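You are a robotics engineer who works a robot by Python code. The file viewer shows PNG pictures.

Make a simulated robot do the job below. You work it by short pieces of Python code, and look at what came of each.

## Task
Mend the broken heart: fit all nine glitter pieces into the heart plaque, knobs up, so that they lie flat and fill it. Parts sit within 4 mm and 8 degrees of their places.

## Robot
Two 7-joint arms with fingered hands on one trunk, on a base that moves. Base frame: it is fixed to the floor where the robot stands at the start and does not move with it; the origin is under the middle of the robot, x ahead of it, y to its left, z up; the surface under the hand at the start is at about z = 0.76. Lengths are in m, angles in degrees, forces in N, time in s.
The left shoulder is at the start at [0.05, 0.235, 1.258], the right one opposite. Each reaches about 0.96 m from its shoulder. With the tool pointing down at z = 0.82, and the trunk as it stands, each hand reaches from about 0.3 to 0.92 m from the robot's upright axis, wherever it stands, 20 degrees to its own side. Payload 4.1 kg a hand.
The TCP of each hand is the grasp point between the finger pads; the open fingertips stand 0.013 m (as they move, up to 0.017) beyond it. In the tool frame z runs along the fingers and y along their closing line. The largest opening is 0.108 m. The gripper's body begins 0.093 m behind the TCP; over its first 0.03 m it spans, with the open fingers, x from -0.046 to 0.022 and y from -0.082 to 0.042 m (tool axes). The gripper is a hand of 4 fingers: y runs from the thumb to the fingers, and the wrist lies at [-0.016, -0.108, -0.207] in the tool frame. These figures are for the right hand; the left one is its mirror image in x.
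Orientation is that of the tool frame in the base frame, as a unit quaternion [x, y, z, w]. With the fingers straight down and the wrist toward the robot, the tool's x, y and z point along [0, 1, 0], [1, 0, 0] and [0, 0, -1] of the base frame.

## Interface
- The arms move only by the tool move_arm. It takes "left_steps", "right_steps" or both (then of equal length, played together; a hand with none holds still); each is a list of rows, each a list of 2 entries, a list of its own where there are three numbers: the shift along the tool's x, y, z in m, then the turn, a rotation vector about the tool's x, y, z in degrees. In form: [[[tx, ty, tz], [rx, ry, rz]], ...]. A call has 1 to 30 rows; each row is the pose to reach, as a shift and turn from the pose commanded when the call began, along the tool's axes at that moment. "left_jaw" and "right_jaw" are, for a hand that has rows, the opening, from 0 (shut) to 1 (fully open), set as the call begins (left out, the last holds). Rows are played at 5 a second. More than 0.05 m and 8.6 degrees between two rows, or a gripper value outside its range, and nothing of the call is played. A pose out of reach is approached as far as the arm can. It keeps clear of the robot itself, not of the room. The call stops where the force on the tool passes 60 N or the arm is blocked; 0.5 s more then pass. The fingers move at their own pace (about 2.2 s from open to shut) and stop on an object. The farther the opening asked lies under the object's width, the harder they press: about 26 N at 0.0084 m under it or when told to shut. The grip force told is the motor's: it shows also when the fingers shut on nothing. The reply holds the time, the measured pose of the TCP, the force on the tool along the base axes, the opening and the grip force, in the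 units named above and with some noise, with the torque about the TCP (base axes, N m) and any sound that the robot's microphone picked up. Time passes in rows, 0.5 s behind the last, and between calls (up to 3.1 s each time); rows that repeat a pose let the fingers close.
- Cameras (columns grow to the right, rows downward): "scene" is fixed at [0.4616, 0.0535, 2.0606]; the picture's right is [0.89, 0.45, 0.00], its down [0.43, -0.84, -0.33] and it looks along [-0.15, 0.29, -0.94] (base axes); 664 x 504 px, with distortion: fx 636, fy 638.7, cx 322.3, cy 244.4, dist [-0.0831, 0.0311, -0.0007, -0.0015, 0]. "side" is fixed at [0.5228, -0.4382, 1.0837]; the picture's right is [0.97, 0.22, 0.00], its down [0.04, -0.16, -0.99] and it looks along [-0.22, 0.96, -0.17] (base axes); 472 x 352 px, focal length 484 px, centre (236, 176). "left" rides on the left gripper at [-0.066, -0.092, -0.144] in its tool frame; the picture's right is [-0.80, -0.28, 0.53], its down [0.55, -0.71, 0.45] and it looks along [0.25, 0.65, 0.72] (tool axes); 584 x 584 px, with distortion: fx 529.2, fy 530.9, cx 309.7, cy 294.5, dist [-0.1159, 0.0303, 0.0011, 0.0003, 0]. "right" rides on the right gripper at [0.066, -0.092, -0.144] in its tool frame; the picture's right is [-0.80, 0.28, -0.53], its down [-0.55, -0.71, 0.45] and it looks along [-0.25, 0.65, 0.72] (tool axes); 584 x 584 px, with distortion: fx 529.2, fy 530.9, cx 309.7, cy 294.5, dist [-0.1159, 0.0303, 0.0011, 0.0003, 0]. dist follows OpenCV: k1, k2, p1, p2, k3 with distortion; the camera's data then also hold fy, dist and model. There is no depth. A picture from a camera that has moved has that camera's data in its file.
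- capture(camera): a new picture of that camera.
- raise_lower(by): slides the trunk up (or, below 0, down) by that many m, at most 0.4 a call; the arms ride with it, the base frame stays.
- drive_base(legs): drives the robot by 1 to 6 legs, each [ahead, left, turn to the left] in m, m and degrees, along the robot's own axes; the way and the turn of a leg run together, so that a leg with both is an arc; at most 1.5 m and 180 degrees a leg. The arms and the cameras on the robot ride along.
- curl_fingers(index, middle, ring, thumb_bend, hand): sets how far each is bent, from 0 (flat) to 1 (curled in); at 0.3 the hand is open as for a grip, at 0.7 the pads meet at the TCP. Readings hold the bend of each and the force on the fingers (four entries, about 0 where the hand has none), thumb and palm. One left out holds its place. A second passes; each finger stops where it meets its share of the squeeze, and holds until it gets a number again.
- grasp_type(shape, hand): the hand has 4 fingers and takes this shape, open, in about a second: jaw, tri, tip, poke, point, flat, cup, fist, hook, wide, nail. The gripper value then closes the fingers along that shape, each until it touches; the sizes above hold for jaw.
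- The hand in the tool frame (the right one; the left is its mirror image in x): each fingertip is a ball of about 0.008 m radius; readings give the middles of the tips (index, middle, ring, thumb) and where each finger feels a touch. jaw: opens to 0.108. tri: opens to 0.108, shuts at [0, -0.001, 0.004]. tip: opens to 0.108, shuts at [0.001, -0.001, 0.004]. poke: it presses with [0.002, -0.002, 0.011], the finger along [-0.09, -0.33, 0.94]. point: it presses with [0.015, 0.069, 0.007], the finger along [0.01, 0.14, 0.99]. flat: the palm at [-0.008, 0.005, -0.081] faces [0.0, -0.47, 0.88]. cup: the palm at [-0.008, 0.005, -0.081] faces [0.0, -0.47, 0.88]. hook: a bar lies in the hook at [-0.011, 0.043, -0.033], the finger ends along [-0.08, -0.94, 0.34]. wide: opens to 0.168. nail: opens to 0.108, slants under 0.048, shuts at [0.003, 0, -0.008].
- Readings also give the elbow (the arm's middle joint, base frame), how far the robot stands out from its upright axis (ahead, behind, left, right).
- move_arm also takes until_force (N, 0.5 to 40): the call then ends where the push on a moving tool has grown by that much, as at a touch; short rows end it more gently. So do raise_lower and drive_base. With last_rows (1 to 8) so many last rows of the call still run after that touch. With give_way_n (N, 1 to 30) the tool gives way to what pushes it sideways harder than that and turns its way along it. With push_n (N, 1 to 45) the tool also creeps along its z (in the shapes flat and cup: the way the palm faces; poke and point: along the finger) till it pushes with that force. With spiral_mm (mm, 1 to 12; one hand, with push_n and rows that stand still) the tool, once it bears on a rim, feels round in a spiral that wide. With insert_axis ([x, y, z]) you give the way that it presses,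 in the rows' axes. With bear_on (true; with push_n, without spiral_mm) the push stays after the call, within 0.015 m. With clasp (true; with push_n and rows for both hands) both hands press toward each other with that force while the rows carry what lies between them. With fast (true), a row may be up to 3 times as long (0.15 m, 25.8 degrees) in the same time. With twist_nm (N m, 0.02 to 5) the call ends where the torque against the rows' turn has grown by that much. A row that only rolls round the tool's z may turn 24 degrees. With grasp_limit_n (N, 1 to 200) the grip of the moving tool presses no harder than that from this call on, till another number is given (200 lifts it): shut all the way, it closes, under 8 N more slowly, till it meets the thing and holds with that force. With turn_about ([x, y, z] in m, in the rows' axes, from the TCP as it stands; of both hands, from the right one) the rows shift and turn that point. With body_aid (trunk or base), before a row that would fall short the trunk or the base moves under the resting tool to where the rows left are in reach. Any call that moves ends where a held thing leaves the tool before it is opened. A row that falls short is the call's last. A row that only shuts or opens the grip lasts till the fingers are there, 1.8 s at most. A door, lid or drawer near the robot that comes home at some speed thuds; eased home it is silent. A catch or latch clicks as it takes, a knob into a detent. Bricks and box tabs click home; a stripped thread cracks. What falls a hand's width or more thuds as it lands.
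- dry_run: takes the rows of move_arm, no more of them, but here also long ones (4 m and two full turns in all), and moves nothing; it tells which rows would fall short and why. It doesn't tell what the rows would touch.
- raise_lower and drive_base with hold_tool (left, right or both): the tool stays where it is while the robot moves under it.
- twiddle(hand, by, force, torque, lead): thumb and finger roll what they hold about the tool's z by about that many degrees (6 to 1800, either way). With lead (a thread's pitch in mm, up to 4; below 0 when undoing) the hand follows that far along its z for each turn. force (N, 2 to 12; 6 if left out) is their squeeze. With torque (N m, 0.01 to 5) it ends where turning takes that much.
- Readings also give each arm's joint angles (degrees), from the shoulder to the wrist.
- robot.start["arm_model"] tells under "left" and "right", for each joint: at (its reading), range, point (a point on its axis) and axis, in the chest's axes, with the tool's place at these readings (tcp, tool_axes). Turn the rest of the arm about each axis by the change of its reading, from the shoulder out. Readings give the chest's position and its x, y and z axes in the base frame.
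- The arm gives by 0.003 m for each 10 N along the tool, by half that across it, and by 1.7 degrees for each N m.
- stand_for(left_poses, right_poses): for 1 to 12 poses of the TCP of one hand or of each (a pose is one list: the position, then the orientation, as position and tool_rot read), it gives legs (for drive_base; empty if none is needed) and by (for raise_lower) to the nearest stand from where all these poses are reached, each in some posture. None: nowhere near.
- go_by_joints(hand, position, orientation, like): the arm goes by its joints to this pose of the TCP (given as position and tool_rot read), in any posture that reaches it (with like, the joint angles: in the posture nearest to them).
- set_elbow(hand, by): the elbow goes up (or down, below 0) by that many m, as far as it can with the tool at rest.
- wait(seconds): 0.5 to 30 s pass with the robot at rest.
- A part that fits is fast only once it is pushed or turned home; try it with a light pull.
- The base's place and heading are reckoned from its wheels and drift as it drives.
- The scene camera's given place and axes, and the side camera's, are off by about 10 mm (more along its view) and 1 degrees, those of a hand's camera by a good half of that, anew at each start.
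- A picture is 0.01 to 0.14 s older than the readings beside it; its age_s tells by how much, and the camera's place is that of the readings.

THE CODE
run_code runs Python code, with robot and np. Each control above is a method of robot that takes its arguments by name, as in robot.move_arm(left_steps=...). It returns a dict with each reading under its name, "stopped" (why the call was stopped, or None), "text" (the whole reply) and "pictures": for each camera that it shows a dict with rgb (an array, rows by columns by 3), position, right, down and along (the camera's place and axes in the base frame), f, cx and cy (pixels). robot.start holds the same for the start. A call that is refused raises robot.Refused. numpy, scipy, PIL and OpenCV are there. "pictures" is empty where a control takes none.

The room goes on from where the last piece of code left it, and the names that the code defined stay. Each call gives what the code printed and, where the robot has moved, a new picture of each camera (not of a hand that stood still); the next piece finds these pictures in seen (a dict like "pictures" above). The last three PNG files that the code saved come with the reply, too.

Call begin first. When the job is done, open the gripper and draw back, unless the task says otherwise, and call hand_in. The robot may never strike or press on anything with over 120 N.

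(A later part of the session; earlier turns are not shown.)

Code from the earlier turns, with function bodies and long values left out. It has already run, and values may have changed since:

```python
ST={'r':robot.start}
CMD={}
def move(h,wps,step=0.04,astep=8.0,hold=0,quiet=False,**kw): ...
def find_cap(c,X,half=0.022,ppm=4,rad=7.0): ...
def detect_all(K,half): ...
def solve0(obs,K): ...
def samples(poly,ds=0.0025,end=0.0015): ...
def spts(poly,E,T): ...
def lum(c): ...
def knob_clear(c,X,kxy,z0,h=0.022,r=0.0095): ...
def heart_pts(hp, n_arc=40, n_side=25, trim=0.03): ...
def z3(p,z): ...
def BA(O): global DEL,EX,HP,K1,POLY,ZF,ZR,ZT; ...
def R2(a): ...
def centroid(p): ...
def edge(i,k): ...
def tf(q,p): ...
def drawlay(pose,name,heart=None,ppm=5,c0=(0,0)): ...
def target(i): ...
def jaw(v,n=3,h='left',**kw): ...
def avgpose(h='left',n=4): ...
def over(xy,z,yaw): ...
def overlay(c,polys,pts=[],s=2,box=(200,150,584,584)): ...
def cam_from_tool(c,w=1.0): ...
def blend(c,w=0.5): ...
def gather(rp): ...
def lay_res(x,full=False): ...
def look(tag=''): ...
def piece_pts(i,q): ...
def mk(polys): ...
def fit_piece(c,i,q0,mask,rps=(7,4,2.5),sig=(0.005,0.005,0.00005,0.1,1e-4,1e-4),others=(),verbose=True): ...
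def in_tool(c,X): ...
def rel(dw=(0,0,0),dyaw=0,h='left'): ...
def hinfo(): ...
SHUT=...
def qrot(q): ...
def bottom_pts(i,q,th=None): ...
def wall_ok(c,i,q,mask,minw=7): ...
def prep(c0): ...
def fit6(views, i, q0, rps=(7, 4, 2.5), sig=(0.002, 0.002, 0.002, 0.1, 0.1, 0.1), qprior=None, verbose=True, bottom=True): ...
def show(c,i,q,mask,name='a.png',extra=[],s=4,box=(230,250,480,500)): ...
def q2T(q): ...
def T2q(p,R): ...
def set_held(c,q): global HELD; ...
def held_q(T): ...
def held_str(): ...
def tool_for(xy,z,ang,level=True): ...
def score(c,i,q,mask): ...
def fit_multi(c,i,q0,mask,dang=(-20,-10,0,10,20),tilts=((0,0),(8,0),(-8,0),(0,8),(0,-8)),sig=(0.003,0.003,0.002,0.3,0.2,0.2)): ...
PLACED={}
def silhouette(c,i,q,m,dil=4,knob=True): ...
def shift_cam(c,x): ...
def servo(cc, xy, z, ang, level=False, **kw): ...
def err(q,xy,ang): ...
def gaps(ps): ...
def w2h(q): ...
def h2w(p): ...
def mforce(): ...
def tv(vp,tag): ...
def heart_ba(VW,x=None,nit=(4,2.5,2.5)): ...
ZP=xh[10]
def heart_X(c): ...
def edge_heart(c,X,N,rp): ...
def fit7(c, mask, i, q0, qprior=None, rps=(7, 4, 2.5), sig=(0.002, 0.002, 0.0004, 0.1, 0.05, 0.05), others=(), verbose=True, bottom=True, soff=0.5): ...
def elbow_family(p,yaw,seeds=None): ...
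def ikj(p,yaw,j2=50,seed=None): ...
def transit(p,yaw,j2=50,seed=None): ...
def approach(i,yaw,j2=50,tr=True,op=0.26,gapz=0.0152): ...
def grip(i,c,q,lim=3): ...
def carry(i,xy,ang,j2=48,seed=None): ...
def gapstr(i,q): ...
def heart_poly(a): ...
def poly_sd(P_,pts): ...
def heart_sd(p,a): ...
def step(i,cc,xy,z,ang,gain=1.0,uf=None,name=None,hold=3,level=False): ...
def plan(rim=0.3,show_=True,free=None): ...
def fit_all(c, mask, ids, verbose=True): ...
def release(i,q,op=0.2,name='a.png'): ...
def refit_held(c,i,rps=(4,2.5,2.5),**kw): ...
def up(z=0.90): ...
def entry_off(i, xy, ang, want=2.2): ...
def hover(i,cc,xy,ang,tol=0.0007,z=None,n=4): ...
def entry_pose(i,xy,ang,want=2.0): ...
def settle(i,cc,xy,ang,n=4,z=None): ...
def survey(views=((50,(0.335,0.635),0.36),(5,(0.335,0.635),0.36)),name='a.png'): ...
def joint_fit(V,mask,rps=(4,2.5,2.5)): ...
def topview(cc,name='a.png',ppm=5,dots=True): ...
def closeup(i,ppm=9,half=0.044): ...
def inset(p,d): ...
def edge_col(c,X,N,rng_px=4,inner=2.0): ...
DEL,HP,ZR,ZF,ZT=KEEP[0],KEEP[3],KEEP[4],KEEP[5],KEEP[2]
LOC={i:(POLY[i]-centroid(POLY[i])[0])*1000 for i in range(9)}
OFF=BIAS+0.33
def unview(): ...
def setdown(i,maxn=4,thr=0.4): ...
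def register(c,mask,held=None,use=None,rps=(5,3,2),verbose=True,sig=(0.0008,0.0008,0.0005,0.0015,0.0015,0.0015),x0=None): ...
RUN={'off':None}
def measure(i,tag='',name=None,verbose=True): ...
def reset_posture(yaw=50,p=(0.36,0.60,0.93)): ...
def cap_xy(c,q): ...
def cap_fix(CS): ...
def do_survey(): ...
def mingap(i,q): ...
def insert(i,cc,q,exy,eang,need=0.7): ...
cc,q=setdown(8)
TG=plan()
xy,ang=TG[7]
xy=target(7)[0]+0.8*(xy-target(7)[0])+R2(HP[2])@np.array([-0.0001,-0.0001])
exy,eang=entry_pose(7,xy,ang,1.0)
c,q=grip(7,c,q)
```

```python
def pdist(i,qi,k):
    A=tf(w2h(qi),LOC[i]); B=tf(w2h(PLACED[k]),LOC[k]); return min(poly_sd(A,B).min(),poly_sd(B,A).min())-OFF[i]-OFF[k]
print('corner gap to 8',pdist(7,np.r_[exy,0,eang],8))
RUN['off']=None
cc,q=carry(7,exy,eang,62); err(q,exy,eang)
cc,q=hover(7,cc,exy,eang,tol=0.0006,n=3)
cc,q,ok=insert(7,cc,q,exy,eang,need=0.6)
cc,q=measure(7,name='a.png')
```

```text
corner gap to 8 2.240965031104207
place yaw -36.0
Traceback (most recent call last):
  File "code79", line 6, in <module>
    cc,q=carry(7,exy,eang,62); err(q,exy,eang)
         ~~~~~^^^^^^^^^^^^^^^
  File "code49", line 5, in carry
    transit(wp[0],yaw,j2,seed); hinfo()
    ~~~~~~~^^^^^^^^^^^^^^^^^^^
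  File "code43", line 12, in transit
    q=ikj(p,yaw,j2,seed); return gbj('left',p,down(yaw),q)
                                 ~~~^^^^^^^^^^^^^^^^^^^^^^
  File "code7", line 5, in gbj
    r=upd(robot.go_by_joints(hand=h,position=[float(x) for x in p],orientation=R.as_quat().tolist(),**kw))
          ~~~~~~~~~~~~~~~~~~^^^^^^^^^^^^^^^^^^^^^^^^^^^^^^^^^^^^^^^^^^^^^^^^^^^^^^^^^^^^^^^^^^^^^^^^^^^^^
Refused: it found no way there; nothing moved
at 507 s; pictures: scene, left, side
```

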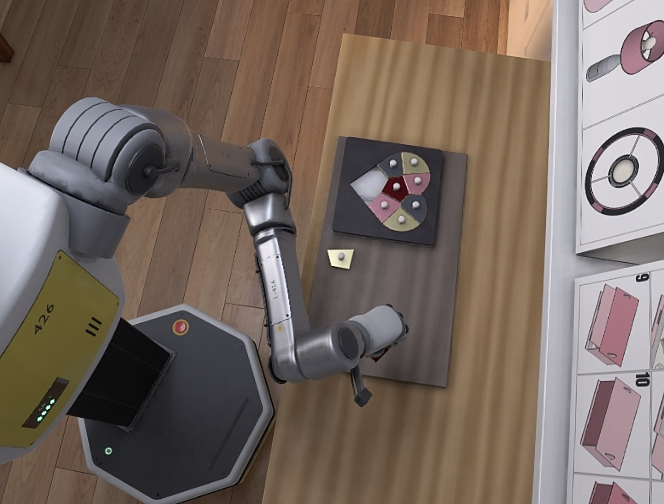

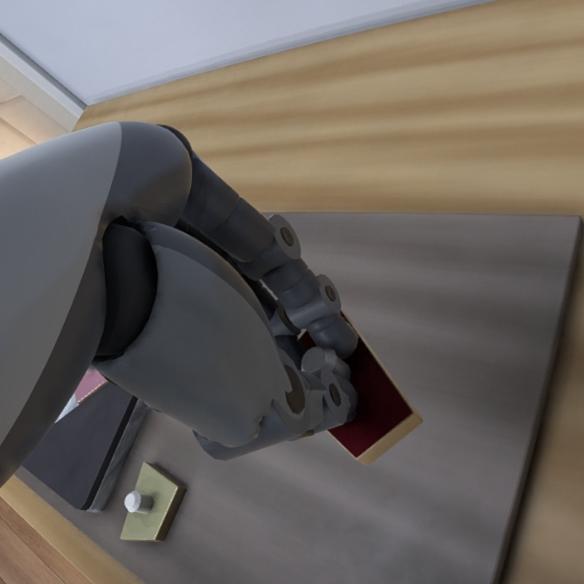

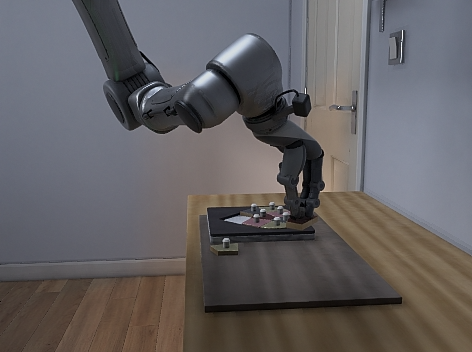

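```python
transit(np.array([0.41,0.44,0.90]),-5,52)
cc,q=carry(7,exy,eang,62); err(q,exy,eang)
cc,q=hover(7,cc,exy,eang,tol=0.0006,n=3)
cc,q,ok=insert(7,cc,q,exy,eang,need=0.6)
cc,q=measure(7,name='a.png')
```

```text
t=509.3 left p=[0.4104 0.4401 0.8996] yaw=-5.1 tilt=0.3 F=[-0.2, -0.7, -0.8] open=0.0054 gf=2.8 q=[-19, 62, -25, 118, 16, -39, 44] stop=None
place yaw -36.0
t=512.0 left p=[0.2803 0.5991 0.8998] yaw=-35.6 tilt=0.3 F=[-0.6, -0.5, -0.5] open=0.0054 gf=3.4 q=[-38, 64, 9, 103, 98, -43, -60] stop=None
  tips [[-10.2, 9.9, 3.2], [9.4, 8.6, 4.4], [-1.0, -11.5, 3.3]] ff [2.5, 1.2, 0.1, 0.0, 2.7, 0.0] touch [[-0.0063, 0.0066, 0.003], [0.0039, 0.0053, 0.0035], None, [-0.0006, -0.006, 0.0022]] open 0.0054 gf 3.4 F [-0.6, -0.5, -0.5]
 fit 7: [0.2803 0.5977 0.8867] ang -99.58 tilt [2.  0.9] off [0.26 0.02] [(46, 0.04), (16, 0.03)] sd [0.38 0.15 0.3 ] [0.3 1.  1. ]
   held [-1.19  0.89 12.88] ang -63.86 tilt [1.  1.6]
 fit 7: [0.2797 0.5963 0.819 ] ang -99.48 tilt [2.2 1.4] off [ 0.51 -0.01] [(49, 0.04), (16, 0.07)] sd [0.38 0.14 0.3 ] [0.3 1.  1. ]
   held [-1.07  0.76 12.86] ang -63.73 tilt [1.  2.2]
 reg [-0.5   0.08 -0.8 ] [-0.05  0.05 -0.  ] offs [0.  0.1 0.1 0.4 0.  0.  0. ] n [32, 62, 75, 66, 31] med 0.15 sd [0.22 0.17 0.33]
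  err [-1.25 -0.12] mm 0.29 deg  ztop 0.8182 tilt [2.2 1.5]
   held [-1.12  0.74 12.87] ang -63.77 tilt [1.  2.1]
  F [ 0.14  0.12 -0.61] [2.5, 1.3, 0.0, 0.0, 2.5, 0.0]
  err [0.99 0.79] mm -0.25 deg  ztop 0.8073 tilt [1.7 1.3]
  gaps {'(5, 7)': [0.4, 0.6], "(7, 'H')": [1.8, 2.9]}
   held [-1.13  0.74 12.87] ang -63.78 tilt [0.9 2.1]
  F [-0.14  0.   -0.28] [2.5, 1.4, 0.0, 0.0, 2.5, 0.1]
  err [-0.01 -0.03] mm -0.30 deg  ztop 0.8066 tilt [1.8 1.3]
  gaps {'(5, 7)': [1.2, 1.4], "(7, 'H')": [1.3, 1.8]}
   held [-1.16  0.66 12.88] ang -63.75 tilt [1.  2.3]
  F [-0.22 -0.14  0.05] [2.5, 1.3, 0.0, 0.0, 2.6, 0.1]
  err [ 0.45 -0.15] mm 0.36 deg  ztop 0.8024 tilt [2. 1.]
  gaps {'(5, 7)': [0.7, 0.9], "(7, 'H')": [1.6, 2.0]}
   held [-1.19  0.6  12.88] ang -63.73 tilt [0.9 2.5]
  F [-0.07 -0.37 -0.15] [2.5, 1.3, 0.0, 0.0, 2.7, 0.1]
  err [-0.   -0.57] mm 0.28 deg  ztop 0.7996 tilt [2.1 1.3]
  gaps {'(5, 7)': [1.1, 1.2], "(7, 'H')": [1.1, 1.7]}
   held [-1.23  0.53 12.89] ang -63.74 tilt [0.9 2.6]
  F [-0.18 -0.09 -0.02] [2.5, 1.3, 0.0, 0.1, 2.6, 0.0]
  err [0.14 0.38] mm -0.19 deg  ztop 0.7967 tilt [2.1 1.4]
  gaps {'(5, 7)': [1.2, 1.3], "(7, 'H')": [1.2, 2.2]}
 fit 7: [0.281  0.5975 0.7972] ang -99.93 tilt [2.2 1.5] off [0.16 0.  ] [(49, 0.03)] sd [0.4  0.14 0.3 ] [0.3 0.9 0.9]
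   held [-1.24  0.49 12.89] ang -63.73 tilt [0.9 2.8]
 reg [-0.43 -0.55 -0.46] [-0.01  0.01 -0.02] offs [-0.   0.   0.1  0.4  0.   0.   0.1] n [15, 62, 71, 65, 24] med 0.11 sd [0.29 0.21 0.36]
at 521 s; pictures: scene, left, side, a.png
```

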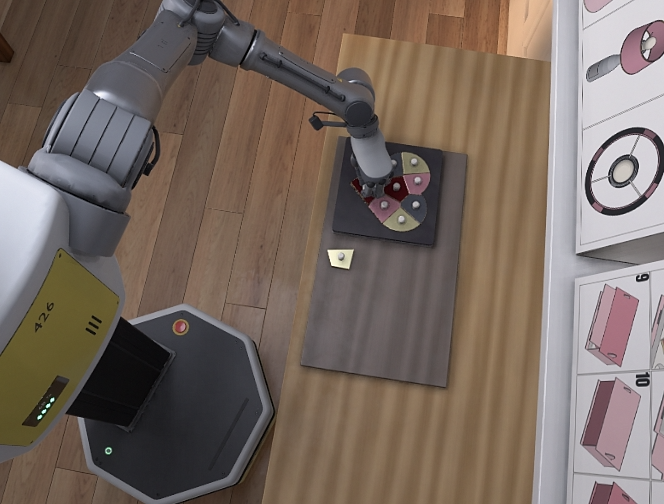

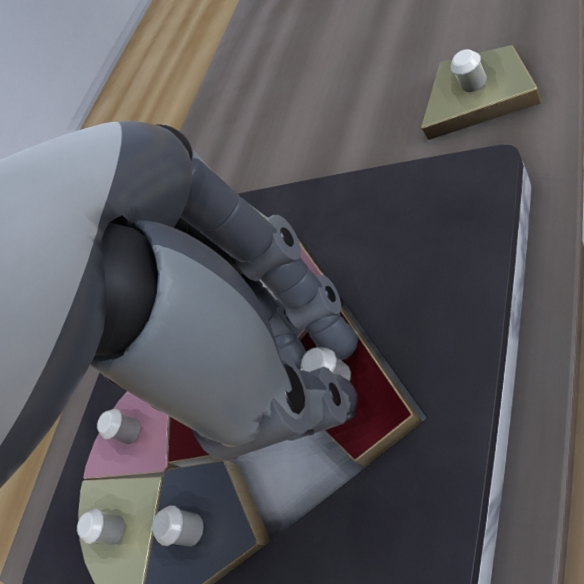

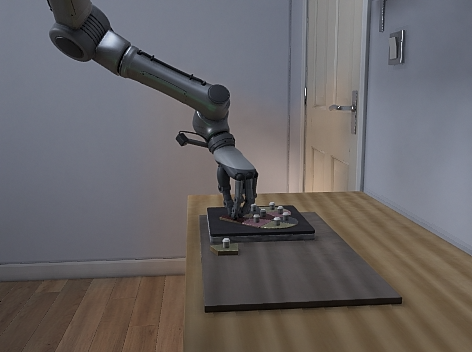

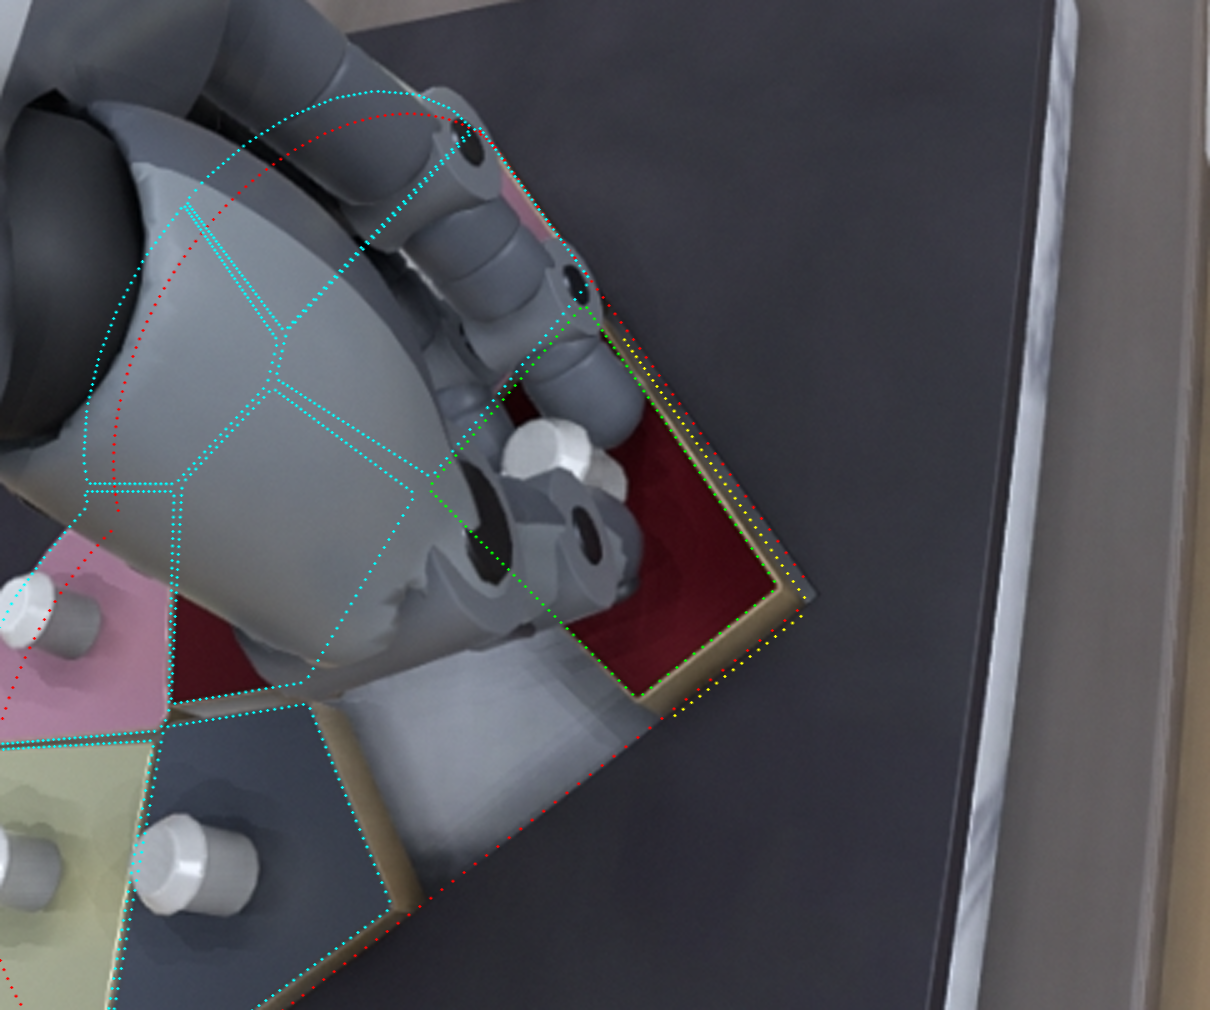

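```python
cc,q=settle(7,cc,xy+[-0.0001,-0.0002],ang,n=4)
cc,q=setdown(7); err(q,xy,ang); release(7,q,name=None); err(PLACED[7],xy,ang)
V,CS=do_survey()
```

```text
held [-1.22  0.37 12.9 ] ang -63.29 tilt [1.  2.8]
  F [0.23 0.18 0.21] [2.7, 1.4, 0.1, 0.0, 2.6, 0.0]
  err [0.38 0.56] mm 0.39 deg  ztop 0.7964 tilt [2.2 1.4]
  gaps {'(5, 7)': [0.9, 1.0], "(7, 'H')": [0.5, 2.1]}
   held [-1.38  0.05 12.92] ang -62.48 tilt [1.4 2.6]
  F [ 0.12 -0.35  1.1 ] [4.2, 1.3, 0.0, 0.1, 3.2, 0.0]
  err [-0.88  0.64] mm 0.71 deg  ztop 0.7961 tilt [2.7 1.3]
  gaps {'(5, 7)': [2.0, 2.3], "(7, 'H')": [-0.1, 1.0]}
   held [-1.33  0.09 12.91] ang -62.43 tilt [1.6 2.4]
  F [0.04 0.14 0.5 ] [3.6, 1.3, 0.0, 0.0, 3.4, 0.0]
  err [-0.59  0.13] mm 0.25 deg  ztop 0.7961 tilt [2.7 1.1]
  gaps {'(5, 7)': [1.8, 1.8], "(7, 'H')": [-0.3, 1.4]}
   held [-1.27  0.19 12.91] ang -62.39 tilt [1.7 2.3]
  F [-0.1   0.08  0.02] [2.8, 1.5, 0.1, 0.0, 3.7, 0.0]
  err [-0.06  0.05] mm -0.23 deg  ztop 0.7964 tilt [2.8 0.9]
  gaps {'(5, 7)': [1.1, 1.4], "(7, 'H')": [-0.1, 1.8]}
   held [-1.25  0.23 12.91] ang -62.39 tilt [1.8 2.2]
   held [-1.25  0.26 12.91] ang -62.45 tilt [1.8 2.1]
  F [-0.26  0.04 -0.3 ] ztop 0.7961
   held [-1.24  0.29 12.91] ang -62.46 tilt [1.8 2. ]
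  F [ 0.15 -0.13 -0.1 ] ztop 0.796
   held [-1.16 -0.08 12.92] ang -62.48 tilt [1.7 1.9]
  F [-0.11  0.6   1.36] ztop 0.7956
  err [-0.09  0.11] mm -0.24 deg  ztop 0.7956 tilt [2.4 0.5]
  tips [[-9.9, 18.4, 3.9], [8.8, 18.6, 3.4], [0.6, -20.7, 3.1]] ff [0.1, 0.0, 0.0, 0.0, 0.4, 0.0] touch [None, None, None, [-0.0043, -0.0238, 0.0128]] open 0.0236 gf 0.1 F [0.22, 0.01, 0.73]
 reg [0.44 0.42 0.18] [ 0.02 -0.02 -0.03] offs [-0.  -0.1  0.   0.4  0.   0.   0. ] n [19, 52, 70, 60, 39] med 0.15 sd [0.23 0.2  0.34]
 fit 7: [0.2806 0.5949 0.7954] ang -100.29 tilt [-0. -0.] off [-0.06  0.  ] [(89, 0.04)] sd [0.07 0.04 0.1 ] [0.1 0.  0. ]
 moved on release [ 0.45 -0.06] -0.12
  gaps {'(5, 7)': [0.6, 1.0], "(7, 'H')": [0.3, 2.1]}
  err [0.36 0.05] mm -0.36 deg  ztop 0.7954 tilt [-0. -0.]
t=537.5 left p=[0.3604 0.6    0.9291] yaw=50.0 tilt=0.2 F=[-0.6, -0.6, -0.3] open=0.0303 gf=0.1 q=[-28, 61, -10, 115, 9, -61, 88] stop=None
med [(0, 'H', 20, 0.04), (0, 2, 116, 0.1), (0, 4, 121, 0.13), (0, 3, 106, 0.13), (0, 6, 96, 0.13), (0, 1, 83, 0.08), (0, 5, 132, 0.11), (0, 8, 117, 0.16), (0, 7, 118, 0.15), (1, 'H', 19, 0.08), (1, 2, 115, 0.19), (1, 4, 121, 0.1), (1, 3, 96, 0.16), (1, 6, 118, 0.16), (1, 1, 124, 0.08), (1, 5, 132, 0.08), (1, 8, 118, 0.18), (1, 7, 119, 0.14)] offs [-0.31  0.02  0.22  0.82 -0.29 -0.55 -0.08  0.79]
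2 change [0.06 0.36] 0.03  from nominal [0.63 0.24] -0.02
4 change [0.07 0.07] -0.0  from nominal [0.64 0.12] 0.3
3 change [-0.13  0.22] -0.01  from nominal [0.44 0.44] -0.35
6 change [0.47 1.17] 0.12  from nominal [1.13 2.02] -0.6
1 change [-0.01  0.22] 0.07  from nominal [ 0.96 -0.03] 0.92
5 change [0.06 0.37] 0.04  from nominal [ 0.97 -1.13] 0.41
8 change [0.28 0.26] 0.1  from nominal [ 1.5  -0.12] -1.66
7 change [ 1.15 -0.52] 0.15  from nominal [ 2.41 -1.41] -0.31
{'(4, 8)': [-0.2, 1.3], '(4, 3)': [1.0, 1.8], '(4, 2)': [0.8, 1.0], '(8, 2)': [-0.1, 0.3], '(2, 5)': [1.4, 1.6], '(8, 5)': [1.2, 3.1], '(2, 1)': [0.4, 1.6], '(5, 1)': [0.4, 0.9], '(3, 6)': [-0.6, -0.0], '(6, 8)': [3.0, 3.3], '(5, 7)': [-0.6, -0.3], "(1, 'H')": [-0.1, 0.6], "(2, 'H')": [-0.2, 0.3], "(3, 'H')": [0.2, 0.5], "(4, 'H')": [-0.2, 0.4], "(5, 'H')": [0.1, 0.2], "(6, 'H')": [-0.2, 0.9], "(7, 'H')": [0.4, 3.4]}
2 caps 2 spread [0.1 0. ] from nominal [0.38 0.14] -0.02
4 caps 2 spread [0.1 0.1] from nominal [0.39 0.17] 0.3
3 caps 1 spread [0. 0.] from nominal [0.34 0.14] -0.35
6 caps 2 spread [0.1 0. ] from nominal [0.68 0.92] -0.6
1 caps 2 spread [0.1 0. ] from nominal [ 0.81 -0.03] 0.92
5 caps 2 spread [0. 0.] from nominal [ 0.87 -1.23] 0.41
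8 caps 2 spread [0. 0.] from nominal [ 1.2  -0.22] -1.66
7 caps 2 spread [0.  0.1] from nominal [ 1.21 -0.66] -0.31
{'(4, 8)': [-0.1, 1.4], '(4, 3)': [0.6, 1.4], '(4, 2)': [0.9, 1.1], '(8, 2)': [-0.0, 0.4], '(2, 5)': [1.3, 1.4], '(8, 5)': [1.2, 3.0], '(2, 1)': [0.2, 1.5], '(5, 1)': [0.3, 0.8], '(3, 6)': [0.1, 0.7], '(6, 8)': [2.2, 2.5], '(5, 7)': [0.6, 1.0], "(1, 'H')": [0.1, 0.6], "(2, 'H')": [0.0, 0.5], "(3, 'H')": [0.4, 0.7], "(4, 'H')": [0.0, 0.7], "(5, 'H')": [-0.0, 0.1], "(6, 'H')": [0.4, 1.0], "(7, 'H')": [0.5, 2.0]}
at 542 s; pictures: scene, left, side, a.png
```

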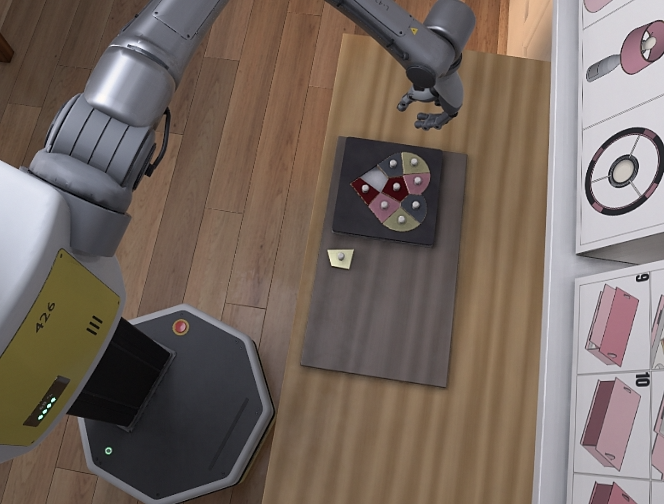

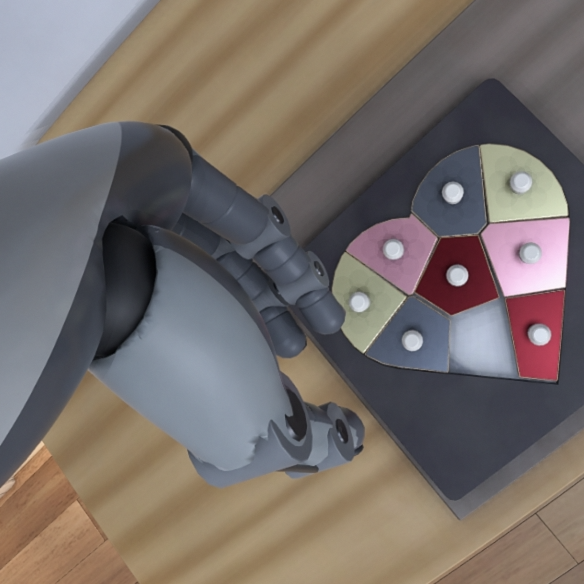

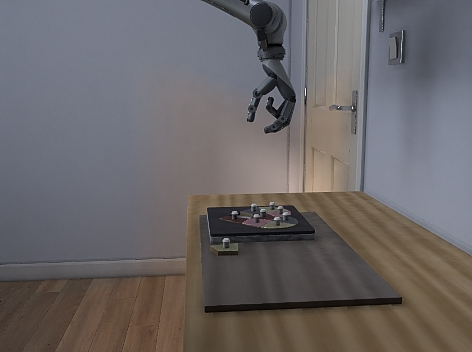

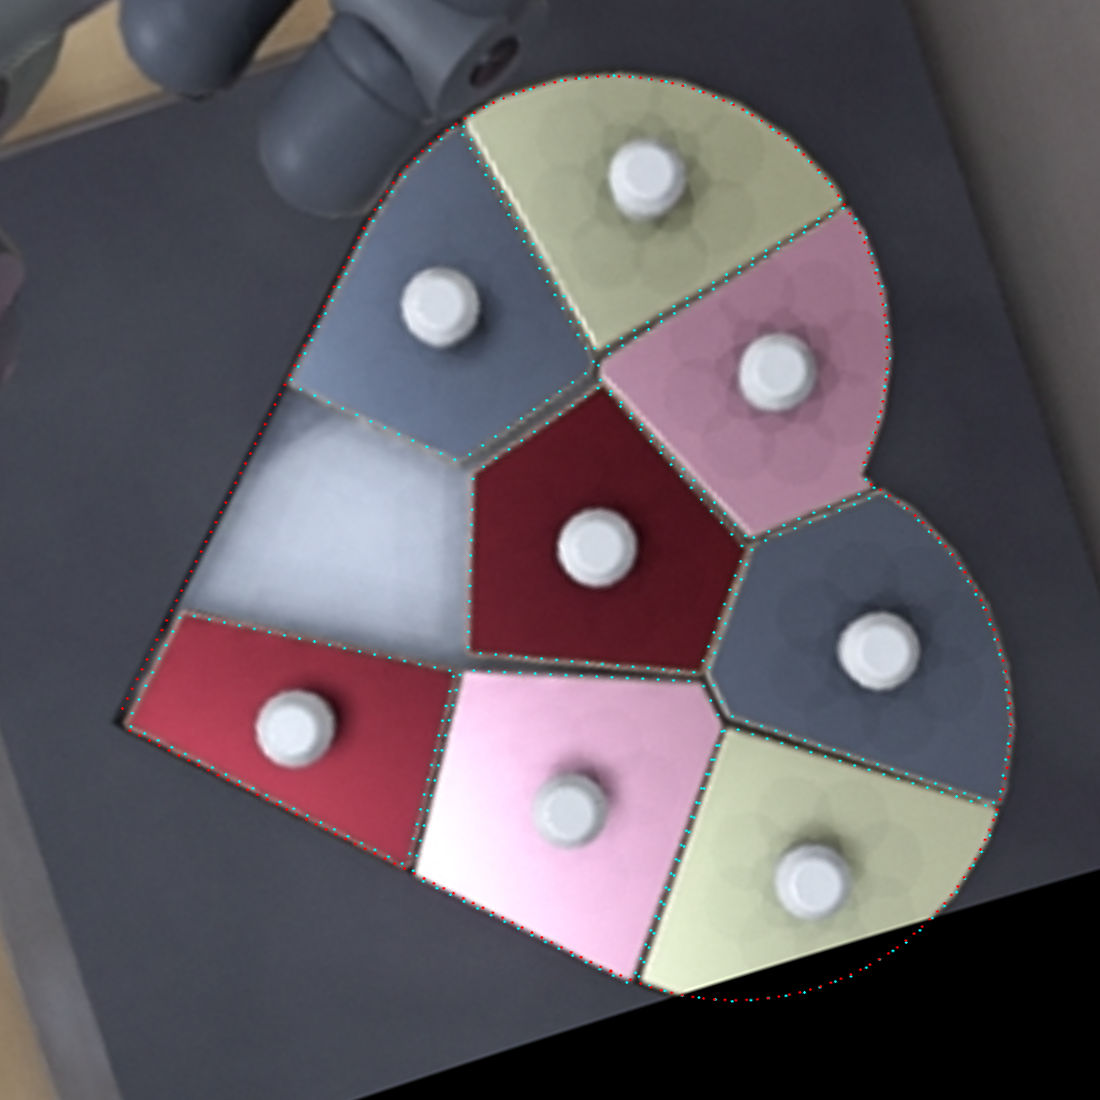

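```python
xy,ang=target(0); ang=np.radians(ang); exy,eang=entry_pose(0,xy,ang,1.5)
print(ikj((0.3,0.436,0.8),-7,48).round(),ikj((0.287,0.632,0.81),133,55).round())
unview(); c,q=approach(0,-7,50); c,q=grip(0,c,q); show(c,0,q,SHUT);
```

```text
entry [ 0.72 -0.11] -0.74
  gaps {'(6, 0)': [1.6, 2.2], '(0, 8)': [1.1, 1.8], '(0, 7)': [1.3, 1.5], "(0, 'H')": [1.2, 1.4]}
[-29.  56. -31. 105. -10. -20.  59.] [ -7.  59. -33.  93.  35. -92. 158.]
t=545.1 left p=[0.2998 0.4368 0.901 ] yaw=-6.8 tilt=0.2 F=[-0.1, -0.3, 0.2] open=0.0306 gf=0.1 q=[-37, 69, -25, 122, -7, -27, 64] stop=None
 fit 0: [0.3018 0.4365 0.7807] ang -0.48 tilt [-0.  0.] off [ 0.16 -0.09] [(79, 0.28), (23, 0.13)] sd [0.09 0.07 0.1 ] [0.2 0.  0. ]
  knob in tool [-0.53  2.24 38.35]
  knob in tool [-1.03  0.58 23.12]
  knob in tool [ 0.84  2.64 16.4 ]
  knob in tool [-0.33  0.92 15.37]
t=549.8 left p=[0.3014 0.4369 0.7957] yaw=-6.8 tilt=0.1 F=[-0.4, 0.1, -0.9] open=0.0299 gf=0.1 q=[-29, 55, -31, 105, -10, -20, 58] stop=None
  tips [[-10.3, 21.9, 4.1], [8.6, 22.1, 3.7], [1.3, -22.9, 2.8]] ff [0.0, 0.1, 0.1, 0.0, 0.1, 0.1] touch None open 0.0299 gf 0.1 F [-0.3, -0.12, 0.16]
  tips [[-9.7, 6.9, 4.1], [10.1, 8.0, 3.5], [-0.3, -13.4, 2.7]] ff [3.2, 3.0, 0.0, 0.0, 5.6, 0.0] touch [[-0.0055, 0.004, 0.0015], [0.0048, 0.0049, 0.0026], None, [0.0003, -0.0065, 0.0004]] open 0.0061 gf 7.1 F [-0.11, 0.06, 0.06]
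  tips [[-9.1, 7.4, 4.7], [8.3, 8.5, 5.0], [1.1, -15.0, 3.3]] ff [2.7, 3.0, 0.0, 0.0, 2.7, 0.0] touch [[-0.0055, 0.0039, 0.0032], [0.0046, 0.0051, 0.0033], None, [0.0001, -0.0075, 0.0024]] open 0.0052 gf 3.2 F [-0.04, -0.09, -0.07]
 fit 0: [0.3003 0.4365 0.7831] ang 0.72 tilt [-2.3  1. ] off [0.36 0.32] [(56, 0.14), (23, 0.07)] sd [0.35 0.16 0.29] [0.3 0.9 1.1]
   held [-0.82 -0.55 12.86] ang 7.54 tilt [-2.3  0.6]
  tips [[-9.1, 7.4, 4.7], [8.3, 8.5, 5.0], [1.1, -15.0, 3.3]] ff [2.5, 3.1, 0.0, 0.1, 2.8, 0.0] touch [[-0.005, 0.0051, 0.003], [0.0047, 0.0048, 0.0038], None, [0.0, -0.008, 0.0015]] open 0.0052 gf 3.0 F [0.02, -0.09, 0.02]
 fit 0: [0.3004 0.4368 0.7957] ang 0.59 tilt [-2.6  0.9] off [0.18 0.1 ] [(55, 0.15), (23, 0.05)] sd [0.35 0.16 0.29] [0.4 0.9 1.2]
   held [-0.97 -0.58 12.87] ang 7.46 tilt [-2.5  0.6]
at 556 s; pictures: scene, left, side, a.png
```

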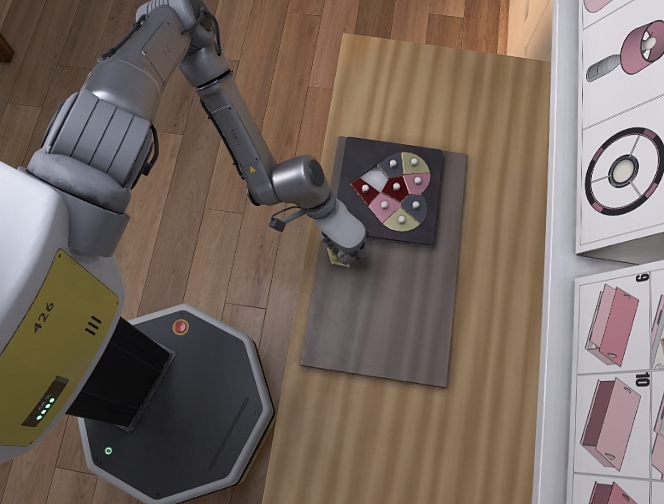

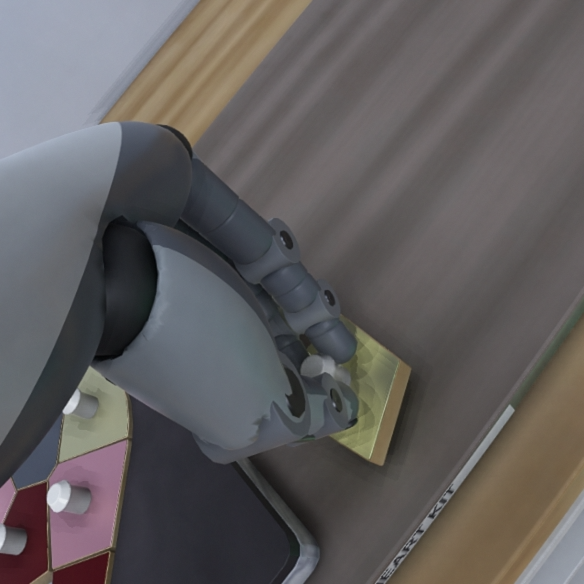

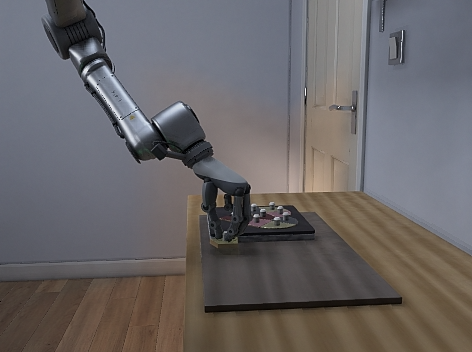

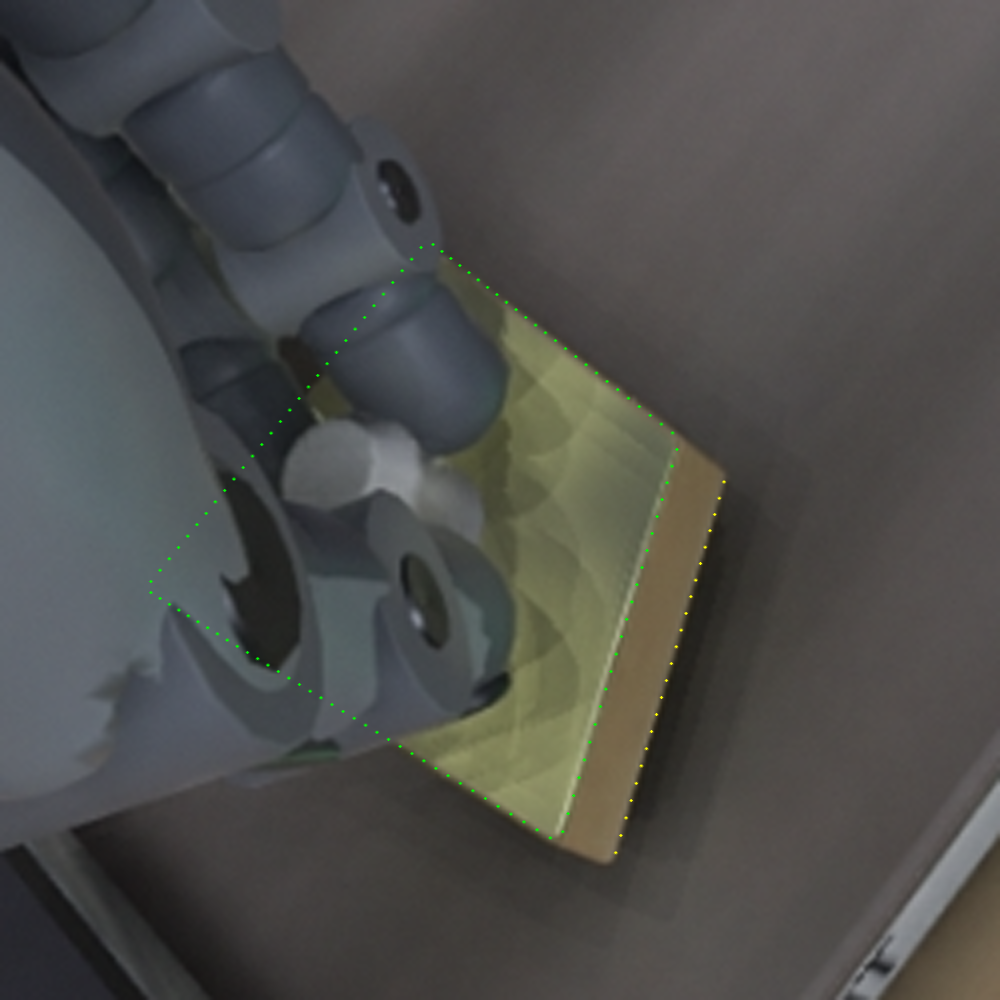

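```python
RUN['off']=None
move('left',[rel([0,0,0.90-CMD['left'][0][2]])],step=0.02,quiet=True)
transit(np.array([0.33,0.55,0.90]),60,52)
cc,q=carry(0,exy,eang,55); err(q,exy,eang)
cc,q=hover(0,cc,exy,eang,tol=0.0005,n=4)
cc,q=measure(0,name='a.png')
```

```text
t=559.3 left p=[0.3298 0.5508 0.8993] yaw=60.0 tilt=0.1 F=[0.2, 0.6, -0.2] open=0.0057 gf=3.0 q=[-24, 67, -29, 119, 1, -70, 114] stop=None
place yaw 132.0
t=561.5 left p=[0.2856 0.6322 0.8995] yaw=131.7 tilt=0.0 F=[0.6, -0.8, -0.3] open=0.0054 gf=2.6 q=[-12, 69, -26, 109, 42, -99, 160] stop=None
  tips [[-9.1, 7.4, 4.7], [10.3, 8.0, 4.3], [0.1, -12.8, 2.9]] ff [2.1, 2.2, 0.0, 0.0, 2.5, 0.0] touch [[-0.0054, 0.0049, 0.0018], [0.0046, 0.0051, 0.0035], None, [0.0002, -0.0073, 0.0021]] open 0.0054 gf 2.6 F [0.6, -0.8, -0.3]
 fit 0: [0.2863 0.6326 0.8871] ang 140.85 tilt [-1.2 -1.5] off [0.06 0.03] [(53, 0.14), (23, 0.09)] sd [0.36 0.14 0.3 ] [0.4 0.9 1.2]
   held [-0.24 -0.61 12.89] ang 9.10 tilt [-0.3  1.9]
 fit 0: [0.2865 0.6325 0.8177] ang 138.95 tilt [-0.6 -0.4] off [-0.23  0.04] [(53, 0.09), (23, 0.13)] sd [0.35 0.15 0.3 ] [0.4 0.8 1.2]
   held [-0.34 -0.21 12.92] ang 8.67 tilt [-0.1  0.8]
 reg [-0.25  0.53 -0.11] [-0.05  0.   -0.04] offs [-0.4 -1.1 -0.3  0.2 -0.1 -0.7 -0.2 -0.2] n [28, 49, 80, 93, 12, 67, 117, 80] med 0.31 sd [0.11 0.11 0.22]
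  err [-1.63  0.86] mm -0.52 deg  ztop 0.8176 tilt [-0.7 -0.4]
   held [-0.31 -0.28 12.9 ] ang 8.90 tilt [0.1 1.4]
  F [-0.26  0.1  -0.43] [2.1, 2.2, 0.0, 0.0, 2.6, 0.0]
  err [-0.22  0.19] mm 0.27 deg  ztop 0.8068 tilt [-1.2 -0.7]
  gaps {'(6, 0)': [1.7, 2.1], '(0, 8)': [1.2, 2.1], '(0, 7)': [1.6, 1.6], "(0, 'H')": [1.0, 1.1]}
 fit 0: [0.2885 0.6332 0.8078] ang 139.81 tilt [-1.2 -0.7] off [-0.1   0.09] [(54, 0.13), (20, 0.25)] sd [0.36 0.15 0.3 ] [0.4 0.8 1.2]
   held [-0.3 -0.3 12.9] ang 8.95 tilt [0.2 1.4]
 reg [-0.85 -0.86 -0.97] [-0.07  0.02 -0.05] offs [-0.4 -1.1 -0.2  0.2 -0.2 -0.8 -0.  -0.1] n [32, 51, 84, 86, 10, 68, 118, 68] med 0.33 sd [0.11 0.11 0.21]
at 566 s; pictures: scene, left, side, a.png
```

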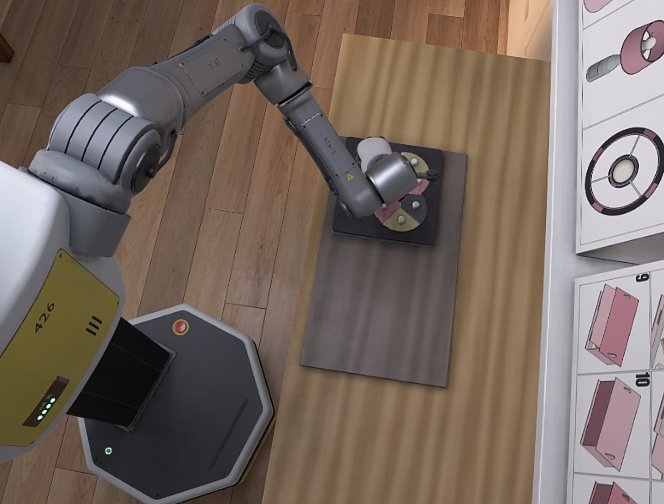

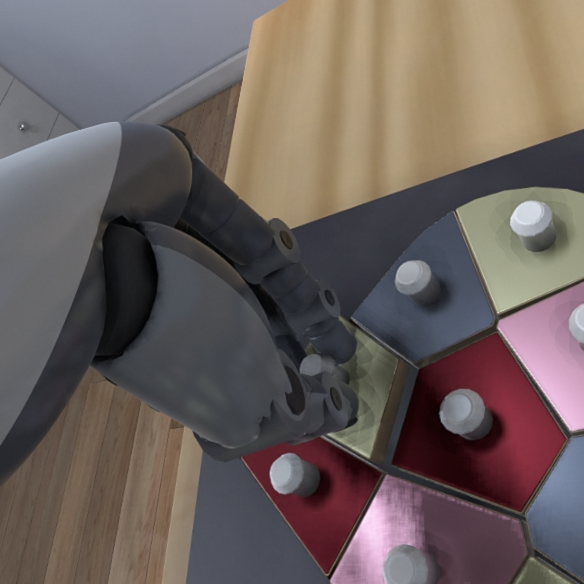

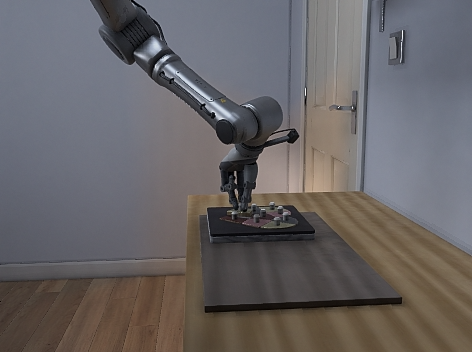

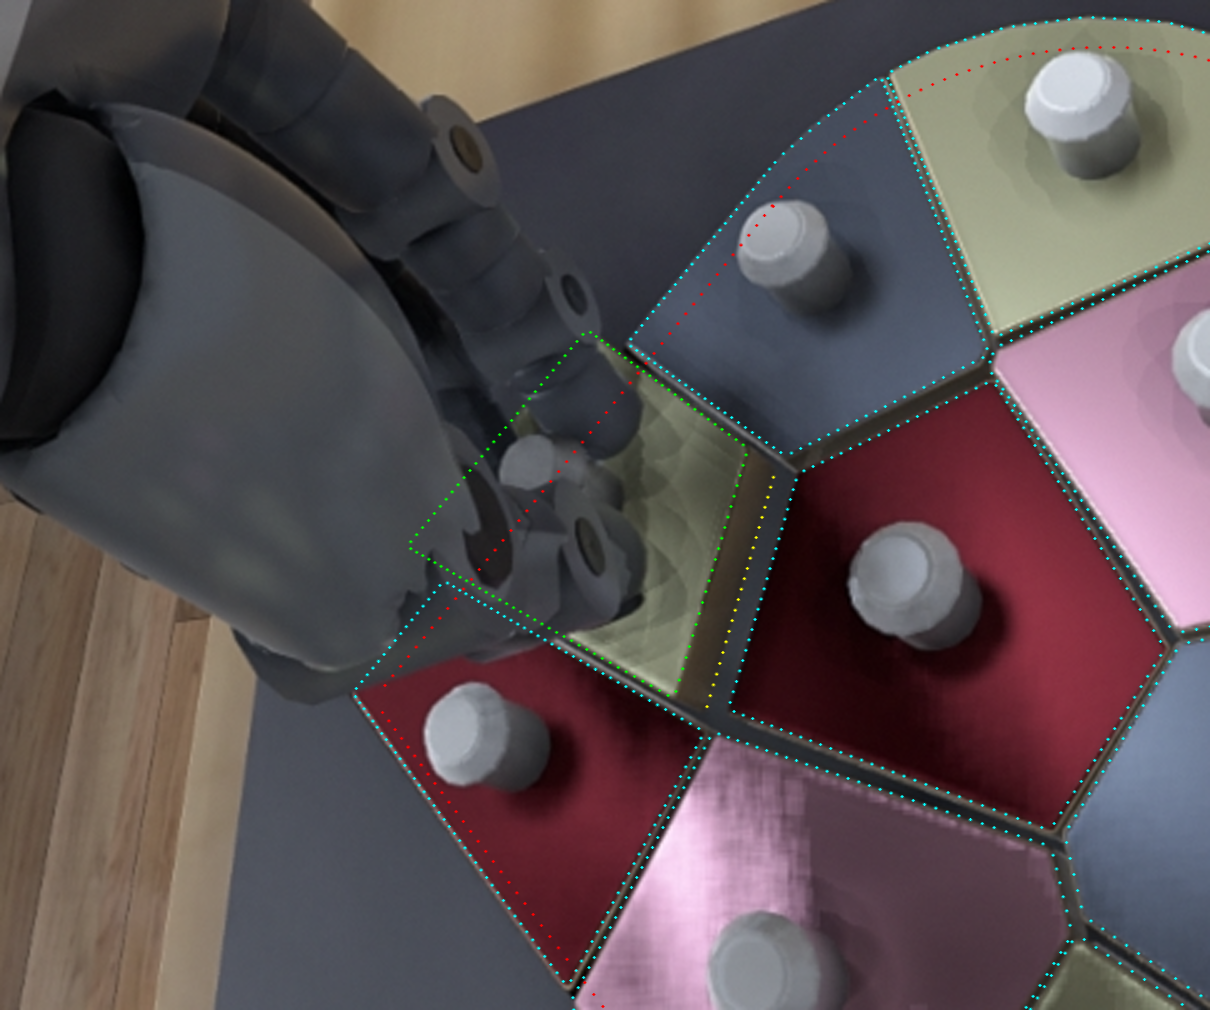

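```python
cc,q,ok=insert(0,cc,q,exy,eang,need=0.7)
cc,q=measure(0,name='a.png'); print(ok)
```

```text
held [-0.35 -0.32 12.91] ang 9.00 tilt [0.4 1.6]
  F [ 0.   -0.01 -0.19] [2.0, 2.2, 0.1, 0.0, 2.6, 0.1]
  err [-0.13  0.52] mm 0.33 deg  ztop 0.8024 tilt [-1.6 -0.7]
  gaps {'(6, 0)': [1.3, 1.7], '(0, 8)': [1.1, 2.0], '(0, 7)': [1.9, 2.0], "(0, 'H')": [0.9, 1.0]}
   held [-0.34 -0.34 12.91] ang 9.08 tilt [0.5 1.7]
  F [-0.17  0.3  -0.3 ] [2.0, 2.2, 0.0, 0.0, 2.6, 0.1]
  err [ 0.19 -0.09] mm -0.06 deg  ztop 0.8003 tilt [-1.8 -0.5]
  gaps {'(6, 0)': [1.6, 2.2], '(0, 8)': [0.9, 1.6], '(0, 7)': [1.3, 1.5], "(0, 'H')": [1.4, 1.7]}
   held [-0.37 -0.34 12.91] ang 9.08 tilt [0.6 1.6]
  F [ 0.06 -0.1  -0.21] [2.1, 1.8, 0.0, 0.1, 2.5, 0.0]
  err [0.28 0.48] mm -0.10 deg  ztop 0.7966 tilt [-1.7 -0.5]
  gaps {'(6, 0)': [1.0, 1.7], '(0, 8)': [0.9, 1.5], '(0, 7)': [1.8, 2.1], "(0, 'H')": [1.2, 1.5]}
 fit 0: [0.2893 0.6323 0.7968] ang 139.33 tilt [-1.7 -0.4] off [-0.06  0.  ] [(55, 0.09)] sd [0.36 0.14 0.29] [0.3 0.6 1.1]
   held [-0.37 -0.32 12.91] ang 9.07 tilt [0.7 1.5]
 reg [-1.14  0.41 -0.25] [-0.03  0.   -0.01] offs [-0.4 -0.9 -0.   0.2  0.1 -0.7 -0.1 -0.1] n [34, 55, 88, 80, 13, 63, 91, 61] med 0.33 sd [0.1 0.1 0.2]
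True
at 572 s; pictures: scene, left, side, a.png
```

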